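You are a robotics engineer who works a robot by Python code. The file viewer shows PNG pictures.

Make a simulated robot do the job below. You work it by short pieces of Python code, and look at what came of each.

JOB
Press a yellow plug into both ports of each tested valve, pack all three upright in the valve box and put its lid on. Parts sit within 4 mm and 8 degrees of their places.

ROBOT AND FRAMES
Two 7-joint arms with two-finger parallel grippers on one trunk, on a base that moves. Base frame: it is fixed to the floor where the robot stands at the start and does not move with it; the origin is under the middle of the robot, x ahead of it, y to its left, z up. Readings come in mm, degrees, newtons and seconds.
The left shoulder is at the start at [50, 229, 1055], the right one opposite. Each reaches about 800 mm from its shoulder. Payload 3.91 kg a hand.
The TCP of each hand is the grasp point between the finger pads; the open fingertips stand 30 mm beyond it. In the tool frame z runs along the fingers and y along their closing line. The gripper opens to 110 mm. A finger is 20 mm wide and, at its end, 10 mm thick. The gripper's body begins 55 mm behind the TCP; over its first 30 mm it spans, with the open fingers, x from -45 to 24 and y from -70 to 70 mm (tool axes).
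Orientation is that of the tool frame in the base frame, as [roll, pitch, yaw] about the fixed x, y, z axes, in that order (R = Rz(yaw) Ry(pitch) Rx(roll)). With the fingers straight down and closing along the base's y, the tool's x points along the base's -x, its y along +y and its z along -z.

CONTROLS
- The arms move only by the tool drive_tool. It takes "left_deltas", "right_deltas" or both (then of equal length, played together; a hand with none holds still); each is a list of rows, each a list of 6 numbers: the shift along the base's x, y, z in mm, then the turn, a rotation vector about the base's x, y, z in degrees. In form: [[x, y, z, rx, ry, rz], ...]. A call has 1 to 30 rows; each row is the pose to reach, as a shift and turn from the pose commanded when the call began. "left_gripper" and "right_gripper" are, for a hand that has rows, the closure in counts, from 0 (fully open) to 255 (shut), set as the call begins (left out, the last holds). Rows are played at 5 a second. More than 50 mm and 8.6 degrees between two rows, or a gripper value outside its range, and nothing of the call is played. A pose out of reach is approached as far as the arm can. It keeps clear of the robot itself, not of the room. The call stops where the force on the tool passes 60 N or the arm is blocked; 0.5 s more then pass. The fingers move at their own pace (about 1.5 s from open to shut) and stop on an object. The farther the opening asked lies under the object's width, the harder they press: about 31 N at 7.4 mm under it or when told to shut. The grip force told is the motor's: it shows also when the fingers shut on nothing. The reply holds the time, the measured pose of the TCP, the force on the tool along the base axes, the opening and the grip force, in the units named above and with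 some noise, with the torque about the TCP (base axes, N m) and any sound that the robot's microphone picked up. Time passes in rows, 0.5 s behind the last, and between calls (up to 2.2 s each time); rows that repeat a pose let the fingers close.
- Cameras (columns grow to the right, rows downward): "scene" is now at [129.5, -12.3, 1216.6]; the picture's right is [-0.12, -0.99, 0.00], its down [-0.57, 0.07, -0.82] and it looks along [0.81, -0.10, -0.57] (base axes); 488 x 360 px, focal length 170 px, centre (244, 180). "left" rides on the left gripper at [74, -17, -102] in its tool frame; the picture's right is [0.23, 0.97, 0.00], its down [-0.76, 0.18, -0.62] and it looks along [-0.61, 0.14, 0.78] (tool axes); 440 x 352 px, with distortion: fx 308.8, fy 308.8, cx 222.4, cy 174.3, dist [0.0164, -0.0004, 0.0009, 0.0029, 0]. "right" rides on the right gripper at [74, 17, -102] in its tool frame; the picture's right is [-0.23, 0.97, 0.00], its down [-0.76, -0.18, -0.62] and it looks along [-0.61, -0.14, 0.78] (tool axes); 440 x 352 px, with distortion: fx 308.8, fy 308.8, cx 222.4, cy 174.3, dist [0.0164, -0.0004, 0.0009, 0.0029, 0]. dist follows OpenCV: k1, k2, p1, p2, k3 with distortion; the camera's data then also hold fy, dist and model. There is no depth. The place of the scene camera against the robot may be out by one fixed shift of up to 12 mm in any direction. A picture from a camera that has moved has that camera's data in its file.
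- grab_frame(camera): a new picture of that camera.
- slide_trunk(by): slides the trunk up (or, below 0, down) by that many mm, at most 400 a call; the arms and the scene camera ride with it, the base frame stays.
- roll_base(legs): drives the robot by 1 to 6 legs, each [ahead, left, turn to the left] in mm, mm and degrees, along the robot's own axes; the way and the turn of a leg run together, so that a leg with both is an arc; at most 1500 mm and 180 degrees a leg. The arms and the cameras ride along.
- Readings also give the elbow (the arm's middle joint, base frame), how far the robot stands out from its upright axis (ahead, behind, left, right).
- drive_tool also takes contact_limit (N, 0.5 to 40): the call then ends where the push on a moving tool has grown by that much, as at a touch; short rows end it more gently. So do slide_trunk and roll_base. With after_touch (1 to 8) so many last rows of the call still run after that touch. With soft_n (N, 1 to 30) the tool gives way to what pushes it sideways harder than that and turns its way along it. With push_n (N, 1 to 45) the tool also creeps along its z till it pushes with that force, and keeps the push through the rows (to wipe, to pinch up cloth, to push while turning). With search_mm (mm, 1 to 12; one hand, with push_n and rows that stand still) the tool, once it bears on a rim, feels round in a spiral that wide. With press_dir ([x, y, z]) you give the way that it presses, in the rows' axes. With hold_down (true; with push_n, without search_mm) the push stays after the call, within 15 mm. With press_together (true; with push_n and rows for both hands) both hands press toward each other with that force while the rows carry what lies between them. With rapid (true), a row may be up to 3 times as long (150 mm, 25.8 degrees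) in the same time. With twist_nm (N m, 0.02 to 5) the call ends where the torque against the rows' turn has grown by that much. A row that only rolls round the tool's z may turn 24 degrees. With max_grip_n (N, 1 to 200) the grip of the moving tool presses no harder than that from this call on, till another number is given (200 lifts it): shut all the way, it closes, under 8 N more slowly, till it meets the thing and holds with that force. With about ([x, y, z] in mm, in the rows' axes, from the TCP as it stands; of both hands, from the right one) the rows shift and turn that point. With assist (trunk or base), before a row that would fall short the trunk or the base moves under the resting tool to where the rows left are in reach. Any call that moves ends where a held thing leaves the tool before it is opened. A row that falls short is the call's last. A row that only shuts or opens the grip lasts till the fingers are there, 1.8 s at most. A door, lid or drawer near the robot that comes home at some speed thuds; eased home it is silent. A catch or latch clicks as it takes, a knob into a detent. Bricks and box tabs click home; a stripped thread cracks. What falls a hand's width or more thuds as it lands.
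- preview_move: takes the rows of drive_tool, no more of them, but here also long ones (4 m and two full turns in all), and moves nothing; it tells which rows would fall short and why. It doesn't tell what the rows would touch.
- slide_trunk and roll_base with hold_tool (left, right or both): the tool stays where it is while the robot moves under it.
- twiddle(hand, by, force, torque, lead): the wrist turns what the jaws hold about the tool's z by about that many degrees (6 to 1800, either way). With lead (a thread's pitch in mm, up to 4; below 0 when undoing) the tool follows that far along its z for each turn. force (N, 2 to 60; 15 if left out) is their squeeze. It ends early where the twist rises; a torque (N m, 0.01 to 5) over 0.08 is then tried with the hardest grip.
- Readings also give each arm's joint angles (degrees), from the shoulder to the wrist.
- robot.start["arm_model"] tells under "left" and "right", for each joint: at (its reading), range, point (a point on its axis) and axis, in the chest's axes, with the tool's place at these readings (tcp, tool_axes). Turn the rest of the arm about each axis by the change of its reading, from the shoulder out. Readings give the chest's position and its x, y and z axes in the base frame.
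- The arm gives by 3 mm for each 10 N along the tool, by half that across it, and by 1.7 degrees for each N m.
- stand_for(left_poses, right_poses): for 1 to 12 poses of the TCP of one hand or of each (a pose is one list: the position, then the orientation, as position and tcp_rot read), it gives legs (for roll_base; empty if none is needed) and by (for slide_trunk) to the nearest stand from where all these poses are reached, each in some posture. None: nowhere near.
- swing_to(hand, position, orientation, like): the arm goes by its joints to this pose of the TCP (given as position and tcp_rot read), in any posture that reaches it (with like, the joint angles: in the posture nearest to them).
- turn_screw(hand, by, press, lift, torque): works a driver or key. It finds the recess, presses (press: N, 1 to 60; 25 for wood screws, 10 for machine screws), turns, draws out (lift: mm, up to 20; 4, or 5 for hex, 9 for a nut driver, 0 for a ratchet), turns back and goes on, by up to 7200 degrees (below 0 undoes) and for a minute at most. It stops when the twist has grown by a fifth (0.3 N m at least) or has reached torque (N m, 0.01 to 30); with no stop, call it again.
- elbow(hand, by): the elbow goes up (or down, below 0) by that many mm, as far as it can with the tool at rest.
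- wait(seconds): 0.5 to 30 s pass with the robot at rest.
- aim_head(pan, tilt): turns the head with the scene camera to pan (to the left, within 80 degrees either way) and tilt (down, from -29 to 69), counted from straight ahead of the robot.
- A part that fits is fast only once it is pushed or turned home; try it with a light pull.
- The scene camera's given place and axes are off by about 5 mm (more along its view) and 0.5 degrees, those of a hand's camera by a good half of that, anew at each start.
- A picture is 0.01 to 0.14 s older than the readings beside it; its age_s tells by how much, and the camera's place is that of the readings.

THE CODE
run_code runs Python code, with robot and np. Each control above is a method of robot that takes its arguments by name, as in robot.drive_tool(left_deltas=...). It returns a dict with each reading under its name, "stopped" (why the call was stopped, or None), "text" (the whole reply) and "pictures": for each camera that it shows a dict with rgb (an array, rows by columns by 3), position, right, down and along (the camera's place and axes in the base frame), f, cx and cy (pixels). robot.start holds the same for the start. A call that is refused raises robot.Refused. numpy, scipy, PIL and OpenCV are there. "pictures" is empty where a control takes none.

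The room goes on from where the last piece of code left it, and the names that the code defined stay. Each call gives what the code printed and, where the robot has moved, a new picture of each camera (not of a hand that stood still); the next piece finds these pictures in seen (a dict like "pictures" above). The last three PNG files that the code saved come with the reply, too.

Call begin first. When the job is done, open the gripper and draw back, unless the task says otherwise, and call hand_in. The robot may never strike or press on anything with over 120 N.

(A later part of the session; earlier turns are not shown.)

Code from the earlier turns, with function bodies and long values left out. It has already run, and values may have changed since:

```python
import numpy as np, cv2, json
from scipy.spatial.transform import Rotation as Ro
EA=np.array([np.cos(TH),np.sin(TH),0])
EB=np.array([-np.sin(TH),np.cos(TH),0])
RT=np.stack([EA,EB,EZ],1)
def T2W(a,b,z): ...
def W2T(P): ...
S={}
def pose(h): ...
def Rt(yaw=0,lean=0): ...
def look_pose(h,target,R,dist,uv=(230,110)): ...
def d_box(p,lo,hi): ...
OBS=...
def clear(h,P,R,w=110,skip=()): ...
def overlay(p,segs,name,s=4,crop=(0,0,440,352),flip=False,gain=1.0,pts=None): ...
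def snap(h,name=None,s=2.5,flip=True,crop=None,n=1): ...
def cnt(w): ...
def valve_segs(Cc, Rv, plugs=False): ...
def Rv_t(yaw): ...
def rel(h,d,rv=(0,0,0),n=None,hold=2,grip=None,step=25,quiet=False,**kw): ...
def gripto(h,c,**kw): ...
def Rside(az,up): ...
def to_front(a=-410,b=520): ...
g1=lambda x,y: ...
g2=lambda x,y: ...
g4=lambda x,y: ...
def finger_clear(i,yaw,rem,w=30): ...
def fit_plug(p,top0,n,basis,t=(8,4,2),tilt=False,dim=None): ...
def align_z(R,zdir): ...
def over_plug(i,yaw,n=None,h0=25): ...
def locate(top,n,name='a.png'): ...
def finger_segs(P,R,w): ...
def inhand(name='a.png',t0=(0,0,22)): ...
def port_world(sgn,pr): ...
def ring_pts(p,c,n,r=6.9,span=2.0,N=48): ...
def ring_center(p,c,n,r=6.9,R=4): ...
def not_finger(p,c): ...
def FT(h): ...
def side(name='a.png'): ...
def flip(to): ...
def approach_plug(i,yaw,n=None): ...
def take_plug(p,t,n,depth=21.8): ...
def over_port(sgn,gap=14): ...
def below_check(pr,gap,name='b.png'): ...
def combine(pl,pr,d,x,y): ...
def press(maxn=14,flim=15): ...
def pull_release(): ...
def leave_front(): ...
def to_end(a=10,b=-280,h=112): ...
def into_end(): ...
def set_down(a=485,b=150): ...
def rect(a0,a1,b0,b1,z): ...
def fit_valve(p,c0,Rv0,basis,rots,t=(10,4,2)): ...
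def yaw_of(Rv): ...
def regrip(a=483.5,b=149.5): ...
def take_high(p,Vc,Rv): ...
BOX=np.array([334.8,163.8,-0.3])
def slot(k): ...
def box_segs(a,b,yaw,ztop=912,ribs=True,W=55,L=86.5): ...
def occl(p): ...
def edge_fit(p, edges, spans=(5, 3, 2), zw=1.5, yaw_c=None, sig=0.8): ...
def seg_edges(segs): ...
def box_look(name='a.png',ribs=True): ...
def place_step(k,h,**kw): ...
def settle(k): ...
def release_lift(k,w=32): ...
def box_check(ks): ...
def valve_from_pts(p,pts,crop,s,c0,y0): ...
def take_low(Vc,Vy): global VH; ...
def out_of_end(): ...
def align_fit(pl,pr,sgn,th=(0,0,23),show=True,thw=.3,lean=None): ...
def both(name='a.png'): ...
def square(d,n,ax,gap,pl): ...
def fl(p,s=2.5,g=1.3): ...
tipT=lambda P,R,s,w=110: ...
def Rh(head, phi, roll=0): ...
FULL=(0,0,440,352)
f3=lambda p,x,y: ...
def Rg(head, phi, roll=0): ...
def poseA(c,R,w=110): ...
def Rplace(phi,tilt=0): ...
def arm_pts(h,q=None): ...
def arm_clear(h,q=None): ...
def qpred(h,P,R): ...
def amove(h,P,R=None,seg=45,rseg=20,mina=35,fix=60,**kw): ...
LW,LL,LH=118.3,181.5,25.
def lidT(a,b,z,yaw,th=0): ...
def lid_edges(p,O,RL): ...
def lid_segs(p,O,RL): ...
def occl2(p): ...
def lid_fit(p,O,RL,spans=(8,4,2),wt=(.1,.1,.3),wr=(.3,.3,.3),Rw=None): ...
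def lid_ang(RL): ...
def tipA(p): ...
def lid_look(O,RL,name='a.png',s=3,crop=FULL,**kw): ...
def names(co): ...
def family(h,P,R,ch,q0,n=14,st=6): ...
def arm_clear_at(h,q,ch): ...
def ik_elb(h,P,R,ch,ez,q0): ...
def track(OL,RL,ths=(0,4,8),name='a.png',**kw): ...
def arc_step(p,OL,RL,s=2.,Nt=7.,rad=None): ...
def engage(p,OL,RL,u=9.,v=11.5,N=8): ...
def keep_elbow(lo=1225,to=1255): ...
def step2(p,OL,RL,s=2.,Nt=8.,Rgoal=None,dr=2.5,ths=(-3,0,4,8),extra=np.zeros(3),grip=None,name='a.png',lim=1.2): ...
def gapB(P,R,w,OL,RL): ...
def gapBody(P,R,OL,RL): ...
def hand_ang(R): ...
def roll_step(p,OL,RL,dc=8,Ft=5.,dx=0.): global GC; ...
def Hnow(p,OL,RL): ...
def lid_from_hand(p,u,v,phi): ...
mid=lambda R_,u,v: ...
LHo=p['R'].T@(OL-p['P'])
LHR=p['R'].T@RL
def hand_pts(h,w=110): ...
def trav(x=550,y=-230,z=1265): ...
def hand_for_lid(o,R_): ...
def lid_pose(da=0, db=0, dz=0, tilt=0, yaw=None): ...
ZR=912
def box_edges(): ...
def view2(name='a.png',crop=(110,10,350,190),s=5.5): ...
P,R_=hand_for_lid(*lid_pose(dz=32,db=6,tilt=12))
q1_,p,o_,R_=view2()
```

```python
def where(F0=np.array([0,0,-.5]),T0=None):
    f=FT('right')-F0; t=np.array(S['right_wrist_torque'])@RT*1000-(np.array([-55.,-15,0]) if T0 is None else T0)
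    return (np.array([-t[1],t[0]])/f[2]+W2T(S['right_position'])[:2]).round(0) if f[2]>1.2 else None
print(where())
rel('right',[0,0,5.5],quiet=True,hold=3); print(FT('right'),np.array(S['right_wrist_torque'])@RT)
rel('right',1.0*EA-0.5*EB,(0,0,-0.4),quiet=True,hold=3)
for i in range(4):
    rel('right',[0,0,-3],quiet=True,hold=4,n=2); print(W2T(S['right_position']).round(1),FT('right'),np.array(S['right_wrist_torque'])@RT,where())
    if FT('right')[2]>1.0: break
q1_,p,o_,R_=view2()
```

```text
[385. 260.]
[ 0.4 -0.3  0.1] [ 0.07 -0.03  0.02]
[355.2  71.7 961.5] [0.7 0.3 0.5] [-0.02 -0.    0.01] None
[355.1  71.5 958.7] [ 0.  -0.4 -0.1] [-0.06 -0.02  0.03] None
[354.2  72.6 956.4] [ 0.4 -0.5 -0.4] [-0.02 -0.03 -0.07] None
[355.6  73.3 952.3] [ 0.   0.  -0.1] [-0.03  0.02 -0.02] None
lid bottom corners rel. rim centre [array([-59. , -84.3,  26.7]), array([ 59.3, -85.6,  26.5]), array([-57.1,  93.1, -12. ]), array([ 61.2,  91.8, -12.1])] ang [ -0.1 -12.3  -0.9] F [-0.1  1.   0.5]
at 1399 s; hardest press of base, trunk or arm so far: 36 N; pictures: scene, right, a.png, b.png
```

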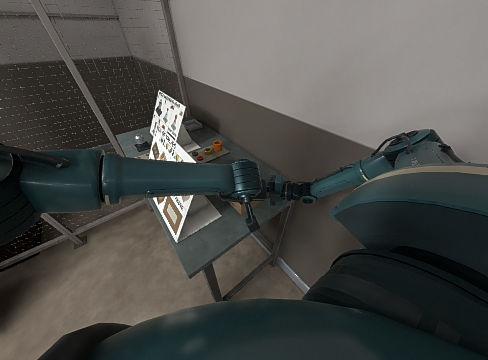

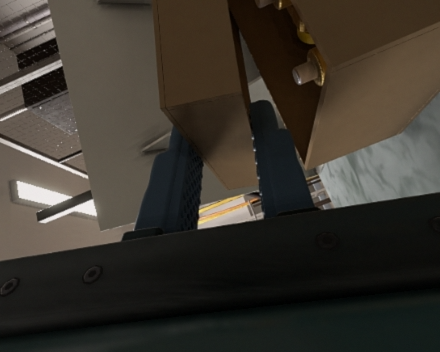

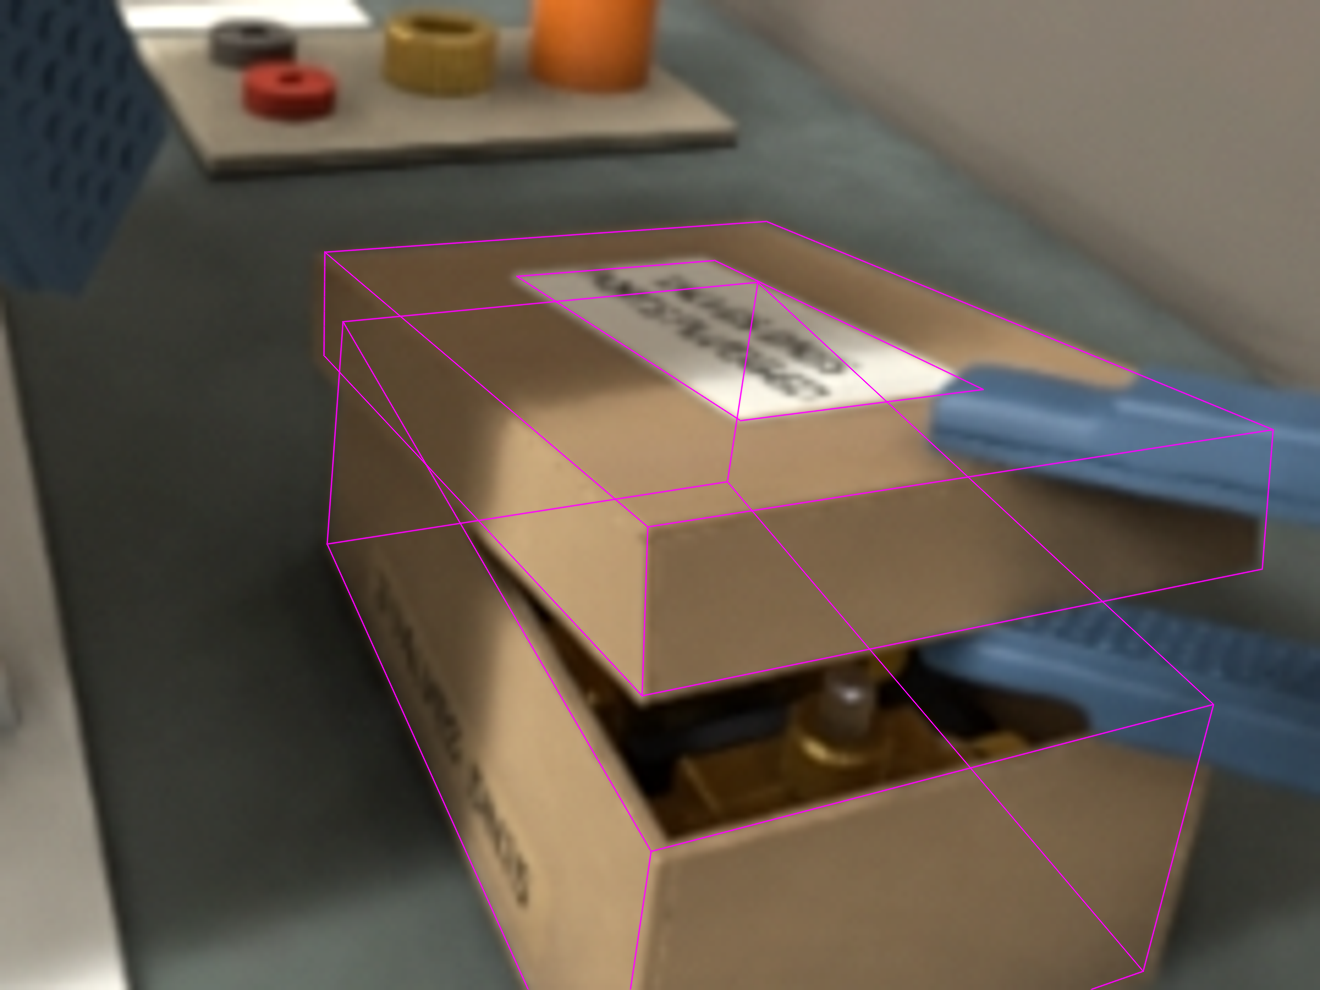

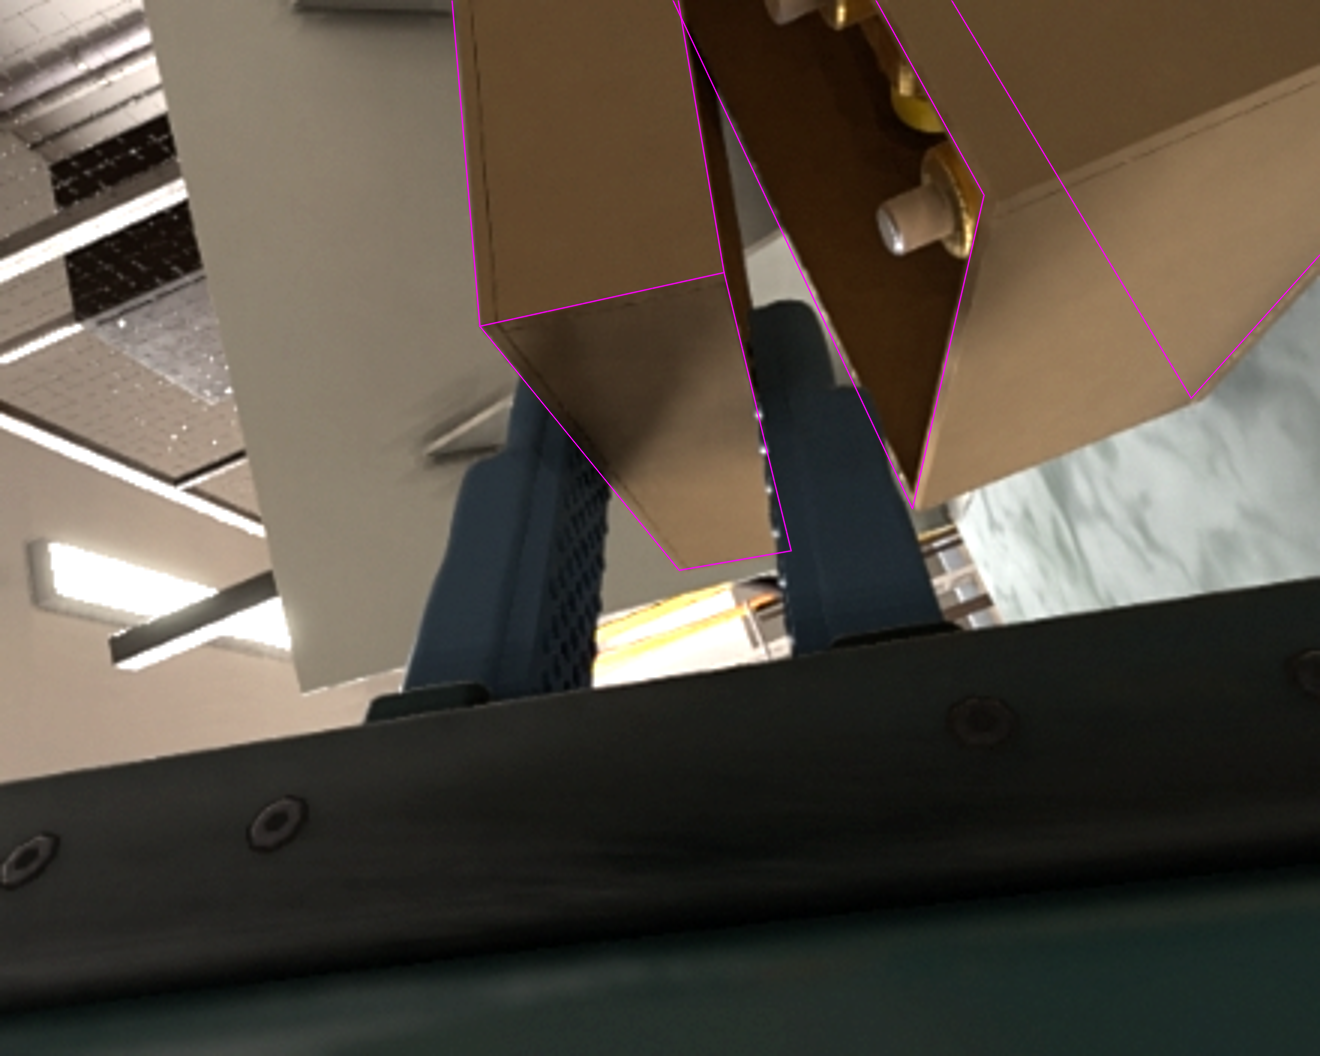

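```python
rel('right',0.7*EA-2*EB+[0,0,-2],(0,0,0.25),quiet=True,hold=4); print(FT('right'),np.array(S['right_wrist_torque'])@RT)
for i in range(5):
    rel('right',[0,0,-2],quiet=True,hold=4,n=1); t=np.array(S['right_wrist_torque'])@RT; print(W2T(S['right_position']).round(1),FT('right'),t,where())
    if FT('right')[2]>1.2 or t[0]>0.12: break
q1_,p,o_,R_=view2()
```

```text
[ 1.2  0.9 -0.6] [ 0.06 -0.08 -0.17]
[355.2  70.7 949.5] [ 1.4 -0.3 -0.4] [ 0.   -0.04 -0.14] None
[355.6  70.6 947.6] [ 1.   0.3 -0.9] [-0.04 -0.05 -0.14] None
[355.8  70.2 945.2] [-0.3  0.4  0.5] [-0.06  0.   -0.01] None
[356.4  70.5 941.9] [-0.6  0.   0.1] [-0.04 -0.03  0.02] None
[355.1  70.  941.7] [ 1.  -0.8 -1. ] [ 0.01  0.02 -0.04] None
lid bottom corners rel. rim centre [array([-58.8, -88.2,  15.3]), array([ 59.5, -88.5,  15.1]), array([-58.4,  89.2, -23.2]), array([ 59.9,  88.9, -23.5])] ang [ -0.1 -12.3  -0.4] F [ 0.6  0.2 -0.8]
at 1406 s; hardest press of base, trunk or arm so far: 36 N; pictures: scene, right, a.png, b.png
```

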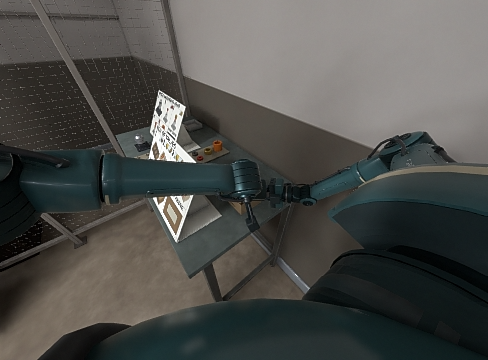

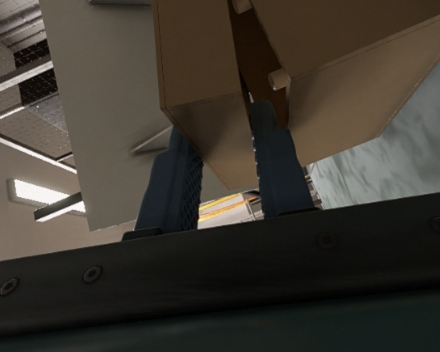

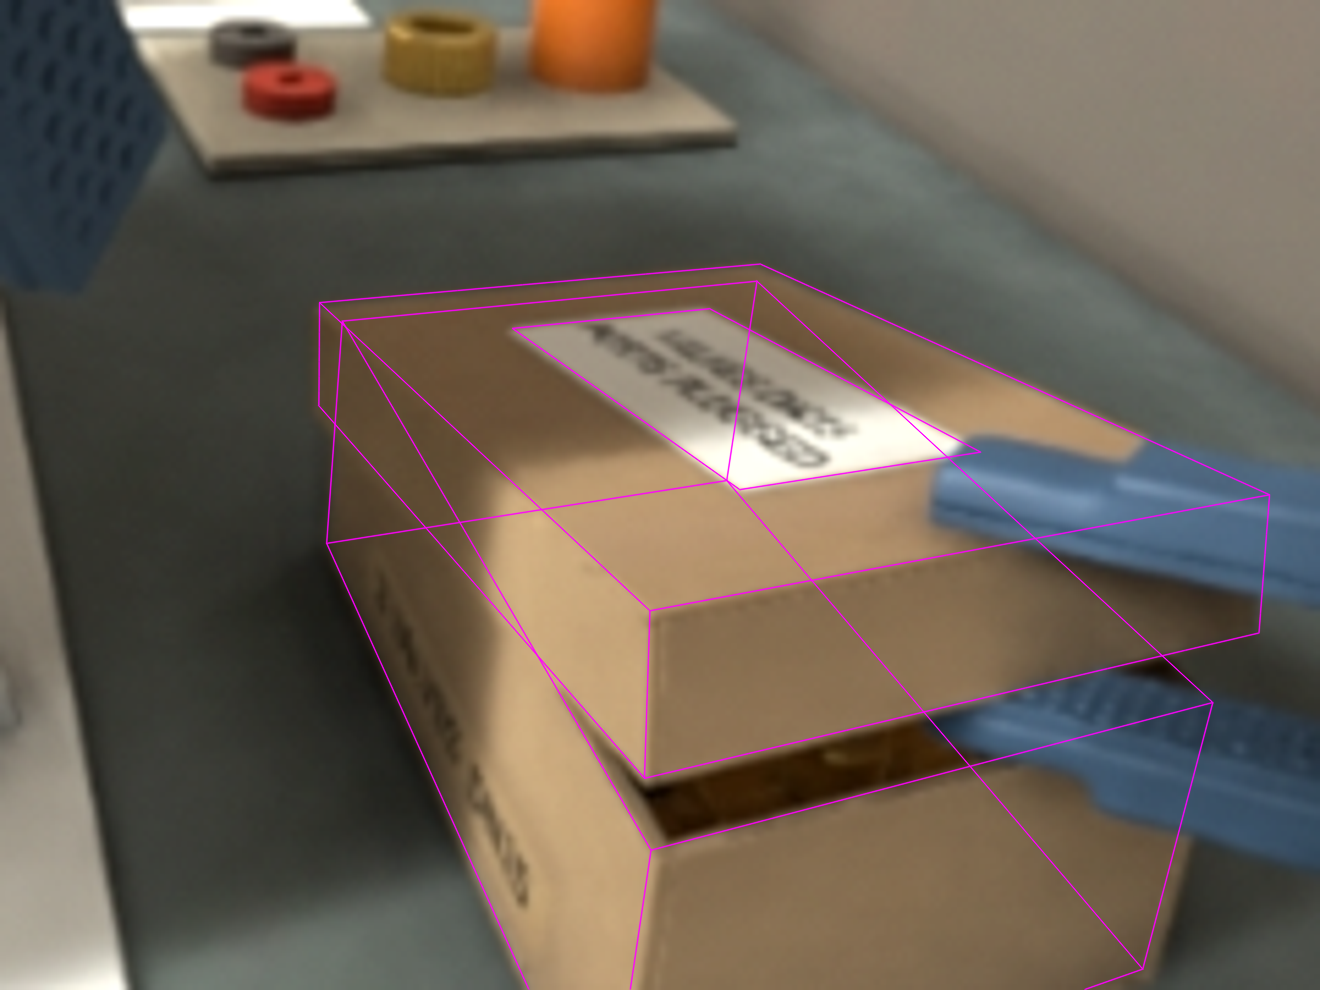

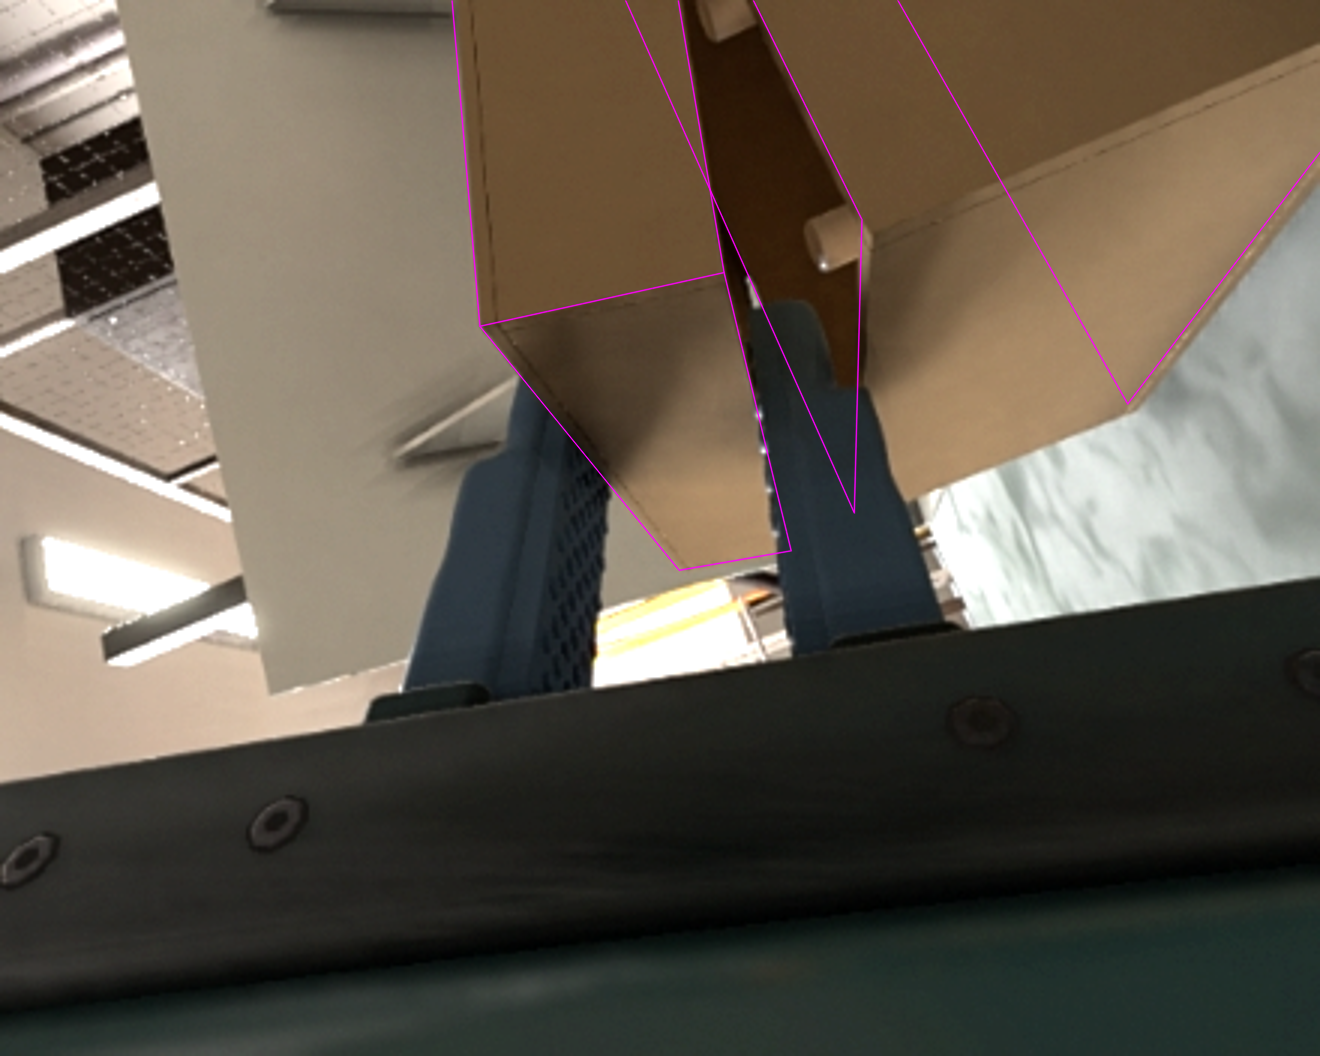

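```python
r=rel('right',[0,0,1.5],n=1,hold=4,grip=cnt(31))
def lid_now(name='a.png'):
    global OLb,RLb
    q=snap('left',n=3); p=snap('right',n=2)
    OLb,RLb,m,k=lid_fit(p,OLb,RLb,spans=(10,5,2),wt=(.15,.15,.15),wr=(.7,.7,1.5))
    top,bot=box_edges(); overlay(q,lid_segs(q,OLb,RLb)+[top,bot],name,5.5,(110,10,350,190),True,1.4); overlay(p,lid_segs(p,OLb,RLb)+[top,bot]+finger_segs(p['P'],p['R'],p['w']),'b.png',3,FULL,False,1.6)
    Y=Rv_t(BOX[2]); cb=T2W(BOX[0],BOX[1],ZR); Bc=p['P']+p['R']@np.array([10,p['w']/2,29.5])
    print('right bottom corners',[((OLb+RLb@np.array([u,0,0])-cb)@Y).round(1) for u in(0,LW)],'ang',lid_ang(RLb),'B corner in lid',(RLb.T@(Bc-OLb)).round(1),'in box',((Bc-cb)@Y).round(1),'F',FT('right'),round(m,2),k)
    return p,q
OLb,RLb=o_,R_
p,q1_=lid_now()
for i in range(2):
    rel('right',-4*EB+[0,0,.8],quiet=True,n=3,hold=2); p,q1_=lid_now()
```

```text
right T [355.8  68.3 942.4] W [669.4 -91.1 942.4] rpy [-100.2, 7.0, 3.6] F [1.0, 0.6, -0.2] w 31.3 g 0.3 elbT [ 484. -255. 1225.]
right bottom corners [array([-56.9, -91. ,  13.5]), array([ 61.4, -89.5,  14. ])] ang [  0.3 -12.8   0.4] B corner in lid [70.2 21.8  0.2] in box [ 13.  -68.8   9.2] F [-0.  -0.4 -0.5] 0.24 81
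right bottom corners [array([-57.2, -92.8,  12. ]), array([ 61.1, -89. ,  13.5])] ang [  0.7 -12.3   1.4] B corner in lid [70.4 19.8  0.6] in box [ 12.6 -71.1   9.2] F [ 0.5  0.2 -0.6] 0.16 76
right bottom corners [array([-57.3, -95.1,  11.5]), array([ 60.8, -90.1,  13.7])] ang [  1.1 -11.8   1.9] B corner in lid [70.8 17.1  0.9] in box [ 12.7 -75.2  10.2] F [ 0.4  0.3 -0.3] 0.24 73
at 1413 s; hardest press of base, trunk or arm so far: 36 N; pictures: scene, right, a.png, b.png
```

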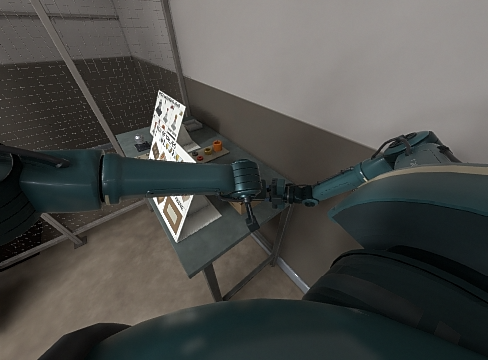

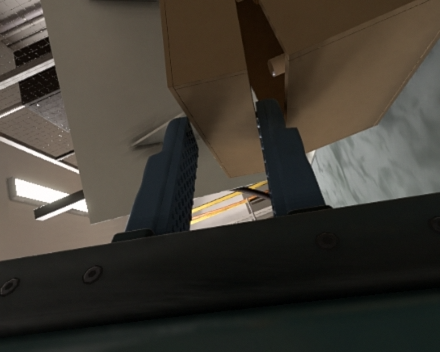

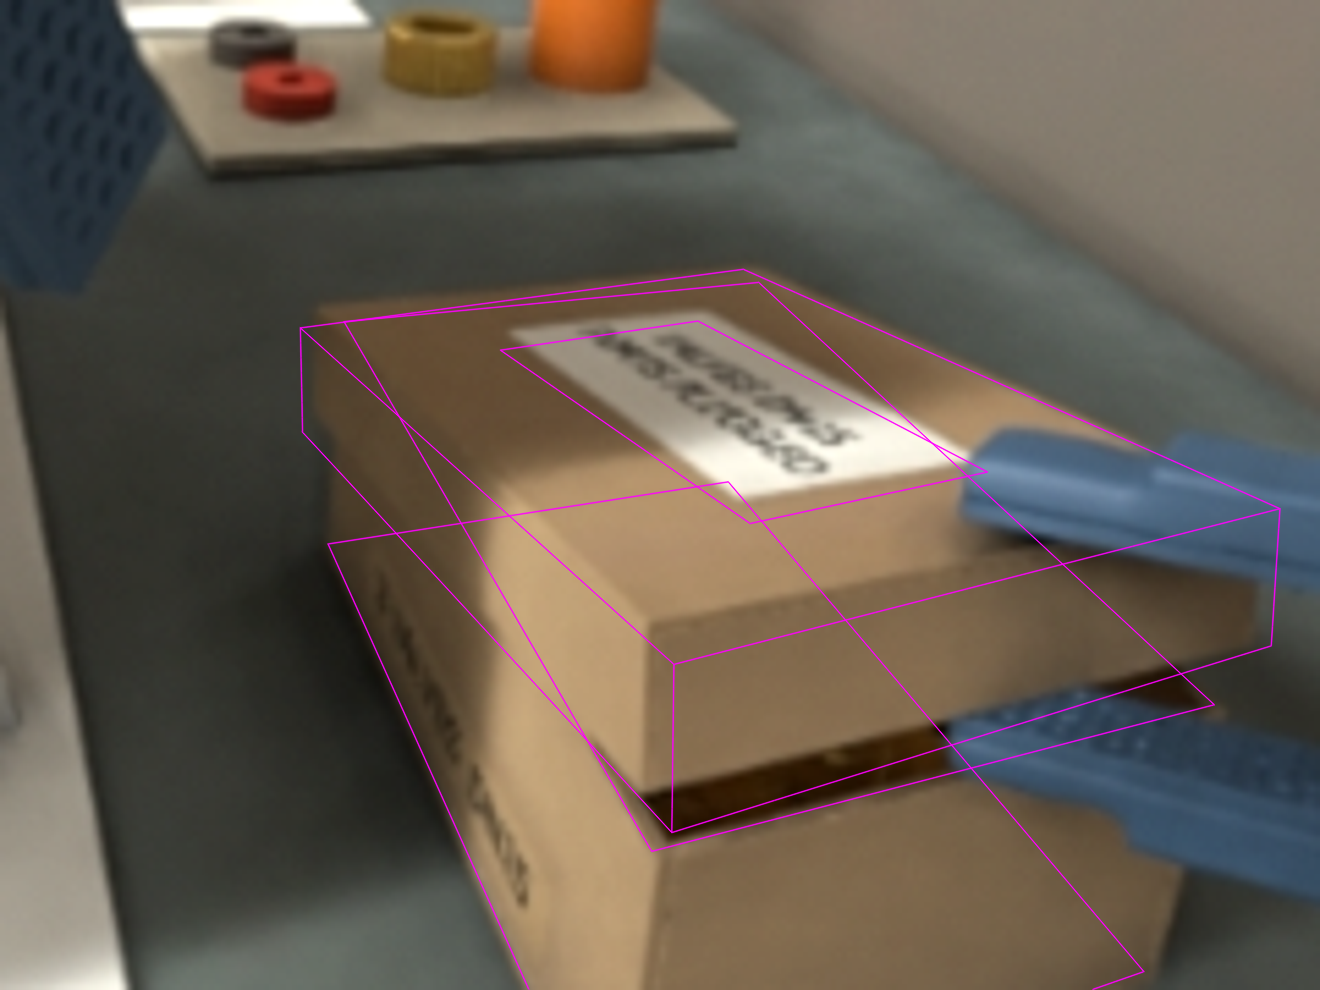

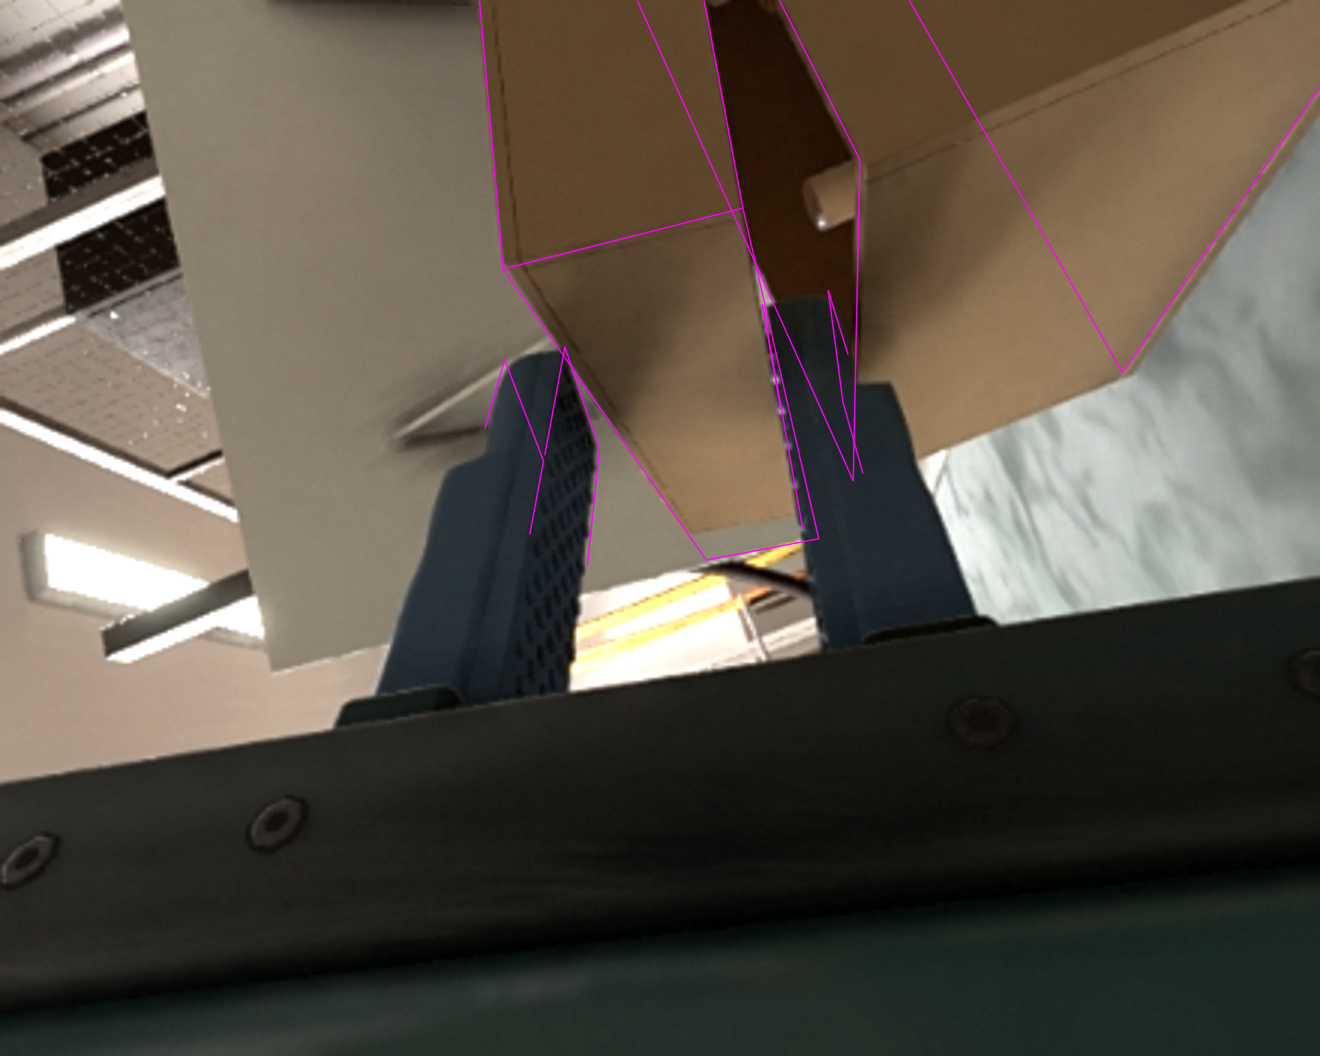

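```python
r=rel('right',-18*EB+[0,0,0.5],n=16,hold=3); print([l for l in r['text'].split('\n') if 'heard' in l])
HOLD=False
r=rel('right',-15*EB,n=2,hold=2)
q1_=snap('left',n=3); p=snap('right',n=2); o_,R_=lid_pose(); top,bot=box_edges()
overlay(q1_,lid_segs(q1_,o_,R_)+[bot],'a.png',5.5,(110,10,350,190),True,1.4); overlay(p,lid_segs(p,o_,R_)+[bot],'b.png',3,FULL,False,1.6);
```

```text
right T [357.   44.1 944.2] W [ 658.  -112.5  944.2] rpy [-100.2, 7.0, 3.6] F [0.1, 0.2, 0.8] w 31.3 g 0.0 elbT [ 490. -270. 1229.]
[]
right T [356.   29.9 945.3] W [ 649.8 -124.2  945.3] rpy [-100.2, 7.0, 3.6] F [0.2, -0.2, -0.7] w 31.3 g 0.2 elbT [ 491. -279. 1232.]
at 1418 s; hardest press of base, trunk or arm so far: 36 N; pictures: scene, right, a.png, b.png
```

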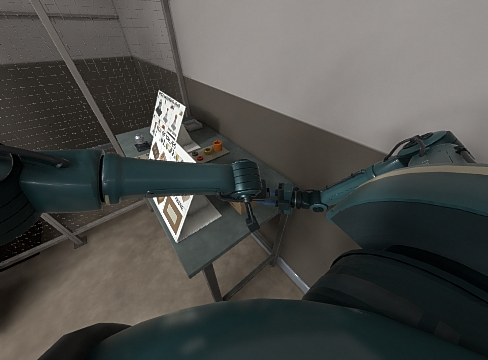

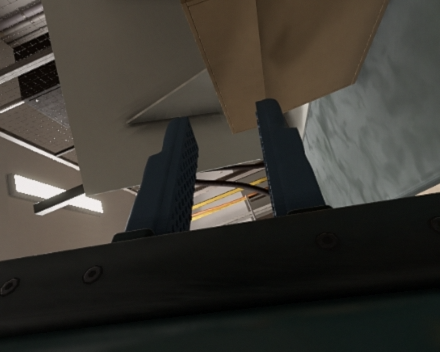

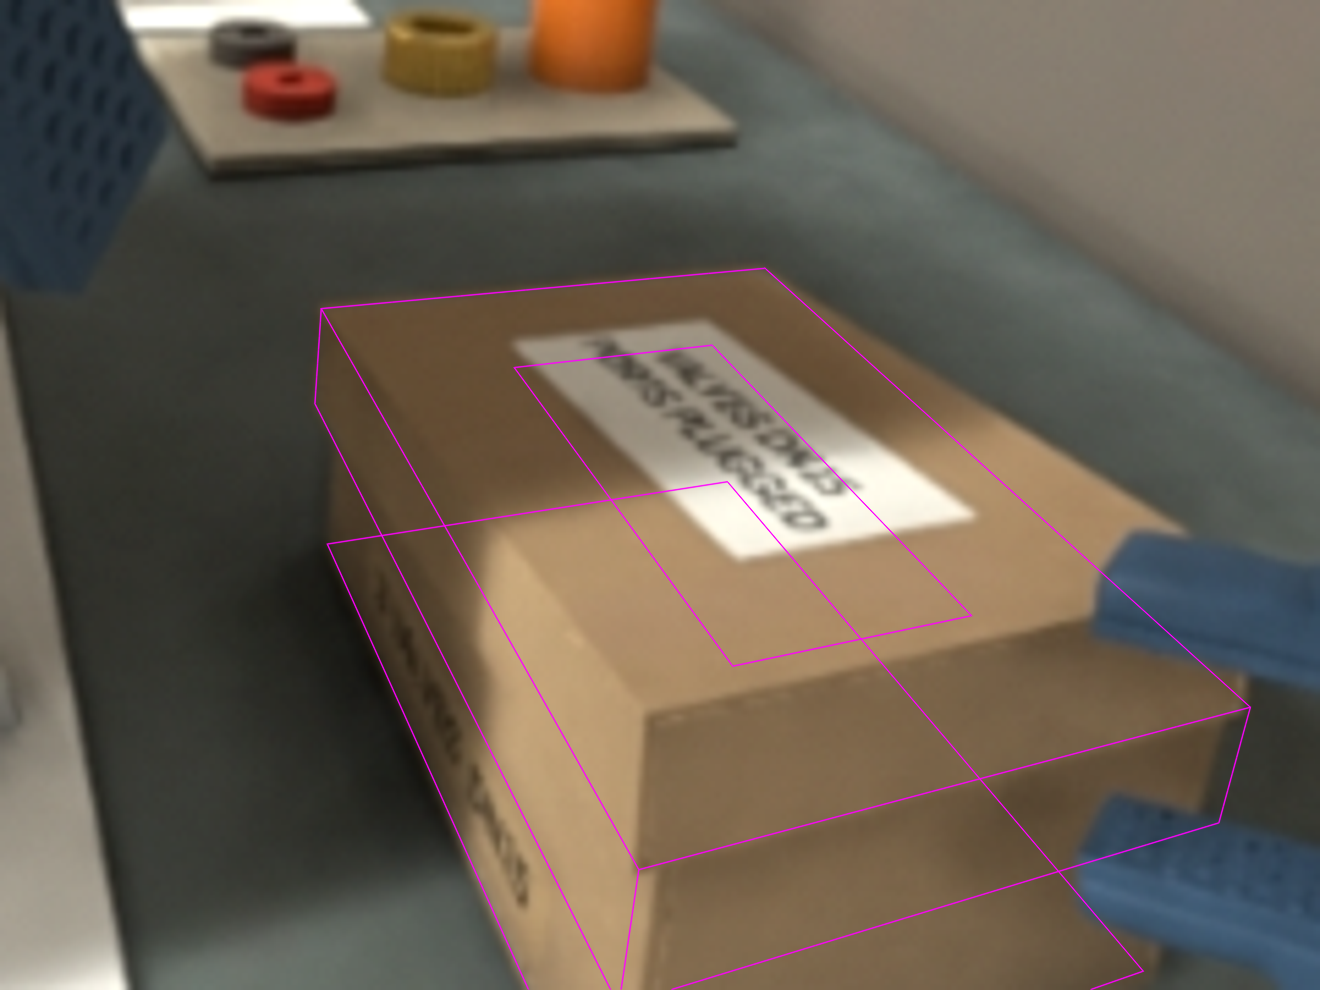

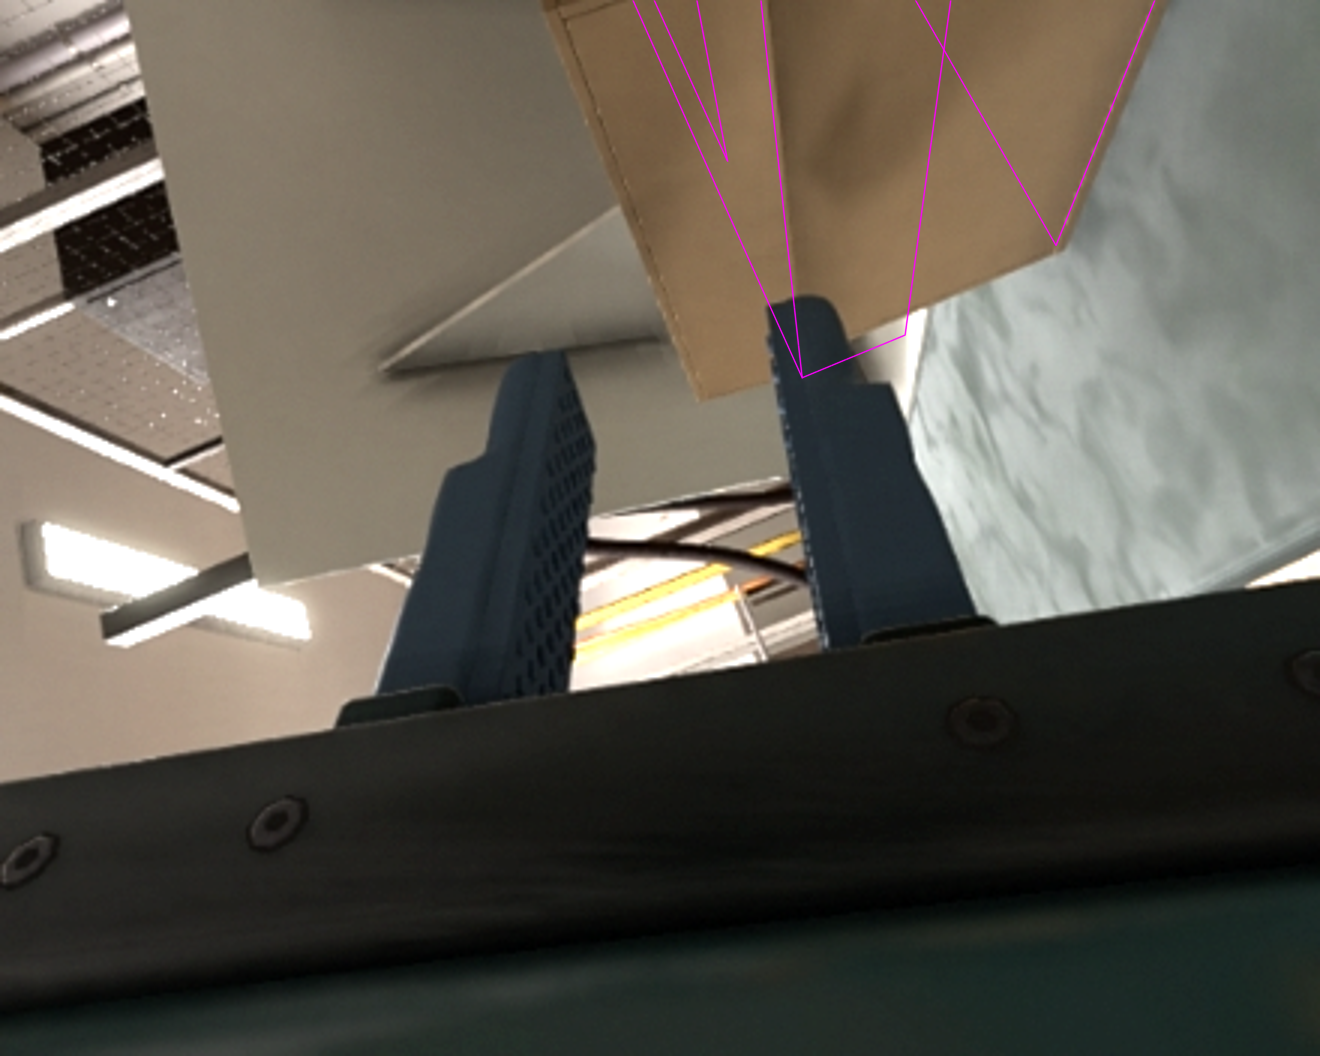

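```python
def hand_gap(Pr,Rr,Pl,Rl):
    from scipy.spatial.distance import cdist
    return round(float(cdist(Pr+hand_pts('right',110)@Rr.T,Pl+hand_pts('left',110)@Rl.T).min()))
RV=Rt(48,36); PV_=look_pose('left',T2W(330,150,905),RV,420,(220,100)); print(W2T(PV_))
amove('left',PV_,RV,seg=40,fix=0)
Rp=Rg(90,62,0); Pp=poseA(T2W(335-30,105,975),Rp,60); print(W2T(Pp),hand_gap(Pp,Rp,*pose('left')),clear('right',Pp,Rp,60))
OBS['box']=lambda p:d_box(p,(275,72,850),(395,255,938))
P,R_=pose('right'); amove('right',P+[0,0,75]-10*EB,R_,seg=40,fix=0,minc=10)
print([hand_gap(pose('right')[0]+(Pp-pose('right')[0])*s,Ro.from_rotvec(Ro.from_matrix(Rp@R_.T).as_rotvec()*s).as_matrix()@R_,*pose('left')) for s in(0,.25,.5,.75,1)])
```

```text
[ 181.64  -45.28 1071.77]
left T [ 179.   -44.  1071.7] W [ 460.   -96.7 1071.7] rpy [-179.9, 36.1, -163.0] F [0.1, 0.4, -0.2] w 109.9 g 0.1 elbT [-153.   -8. 1332.]
   clear (56.2, 'card1') arm (215.2, 'card1') min 182.7 [101.0, -14.7, -106.5, 102.2, -122.1, 65.0, -88.3]
[ 335.     99.98 1005.74] 80 (61.6, 'box')
right T [ 355.2   16.4 1022. ] W [ 642.2 -135.3 1022. ] rpy [-100.2, 7.0, 3.6] F [0.3, -0.5, 0.1] w 31.3 g 0.0 elbT [ 496. -346. 1268.]
   clear (17.8, 'box') arm (43.1, 'wall') min 43.1 [72.3, 91.8, -118.4, 104.4, 41.1, 39.0, -58.2]
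[107, 100, 91, 85, 79]
at 1422 s; hardest press of base, trunk or arm so far: 36 N; pictures: scene, right, left
```

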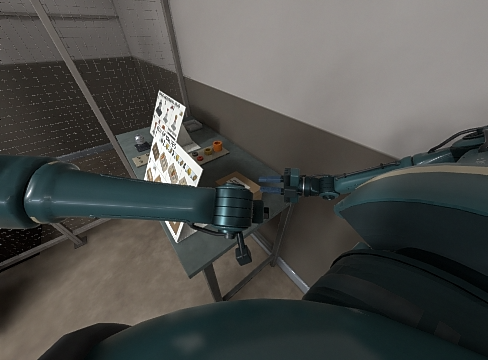

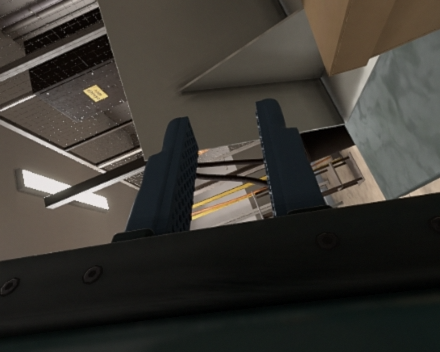

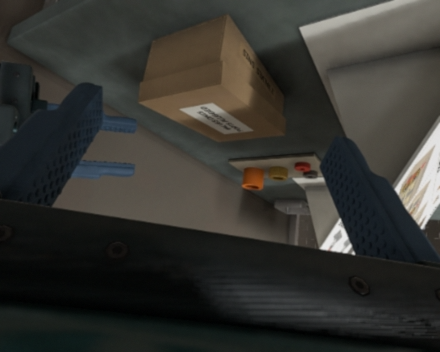

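```python
amove('right',Pp,Rp,seg=30,rseg=14,fix=0,grip=cnt(60),w=60)
OL,RL=lid_pose(tilt=7.6,db=3.5,dz=-1)
p,OL,RL=lid_look(OL,RL,wt=(.1,.1,.3),wr=(1,1,.3))
```

```text
off by [0.4 3.5 0.2]
right T [ 335.   101.1 1006.7] W [ 668.4  -52.3 1006.7] rpy [-179.7, -27.6, 58.9] F [0.5, 0.0, 0.2] w 60.5 g 0.0 elbT [ 485. -234. 1266.]
   clear (26.2, 'box') arm (56.6, 'wall') min 42.5 [85.1, 71.8, -104.3, 109.1, -117.5, 50.9, 44.4]
lid [274.6  73.7 910.6] tip/up/yaw [ 0.1 -7.5 -0.5] res 0.09 155 A in lid [30.5 23.7 69.2] A [305.3 105.9 976.2] F [ 0.4 -0.1 -0.1]
at 1429 s; hardest press of base, trunk or arm so far: 36 N; pictures: scene, right, a.png
```

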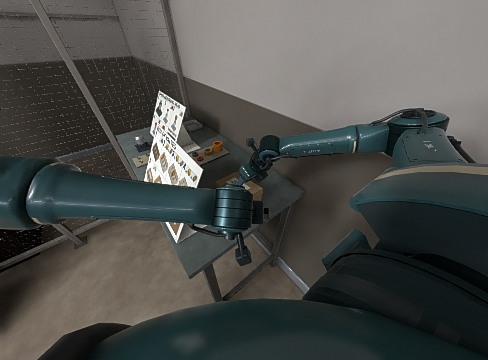

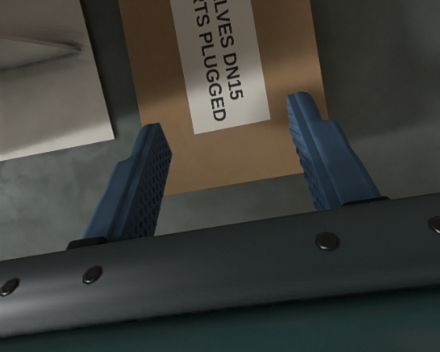

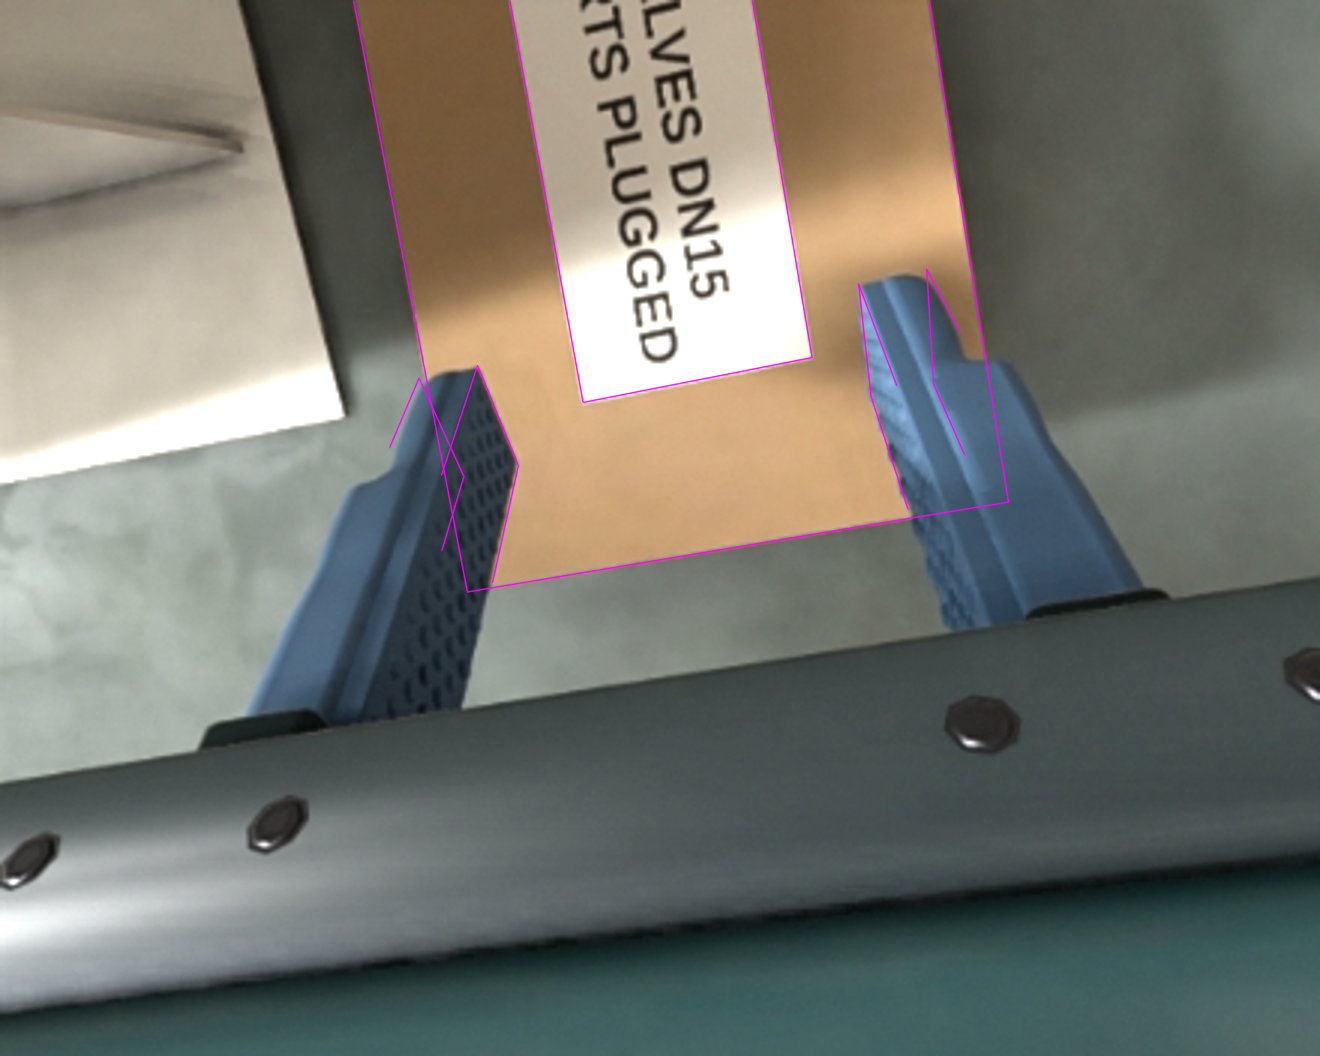

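```python
rel('right',OL+RL@np.array([29,50,42])-tipA(p),hold=2)
p,OL,RL=lid_look(OL,RL,None,wt=(.1,.1,.3),wr=(1,1,.3))
rel('right',OL+RL@np.array([29,50,30])-tipA(p),hold=2,quiet=True)
for i in range(10):
    rel('right',[0,0,-1.2],quiet=True,hold=3); print(FT('right'),end=' ')
    if FT('right')[2]>2.5: break
print()
for i in range(7):
    rel('right',-1.0*EB,quiet=True,hold=3); f=FT('right'); print(W2T(S['right_position']).round(1),f)
    if f[2]<0.9 or f[1]>4: break
q1_=snap('left',n=3); o_,R_=lid_pose(dz=-1.2,db=-1); top,bot=box_edges()
overlay(q1_,lid_segs(q1_,o_,R_)+[bot],'a.png',6,(110,10,330,180),True,1.4);
```

```text
right T [335.4 124.7 975.3] W [680.8 -32.2 975.3] rpy [-179.6, -27.6, 58.8] F [0.7, -0.2, -0.3] w 60.5 g 0.1 elbT [ 472. -205. 1260.]
lid [274.8  73.3 909.9] tip/up/yaw [ 0.2 -7.8 -0.5] res 0.01 132 A in lid [30.2 51.6 41.7] A [305.3 129.9 944.2] F [-0.1 -0.1  0.3]
[ 0.1 -0.1 -0.3] [ 0.4  0.3 -0.1] [-0.2  0.8  0.6] [1.8 0.5 4. ] 
[332.1 118.6 962.7] [1.2 1.7 3.8]
[334.4 115.2 960.2] [0.  0.7 0.1]
at 1437 s; hardest press of base, trunk or arm so far: 36 N; pictures: scene, right, a.png
```

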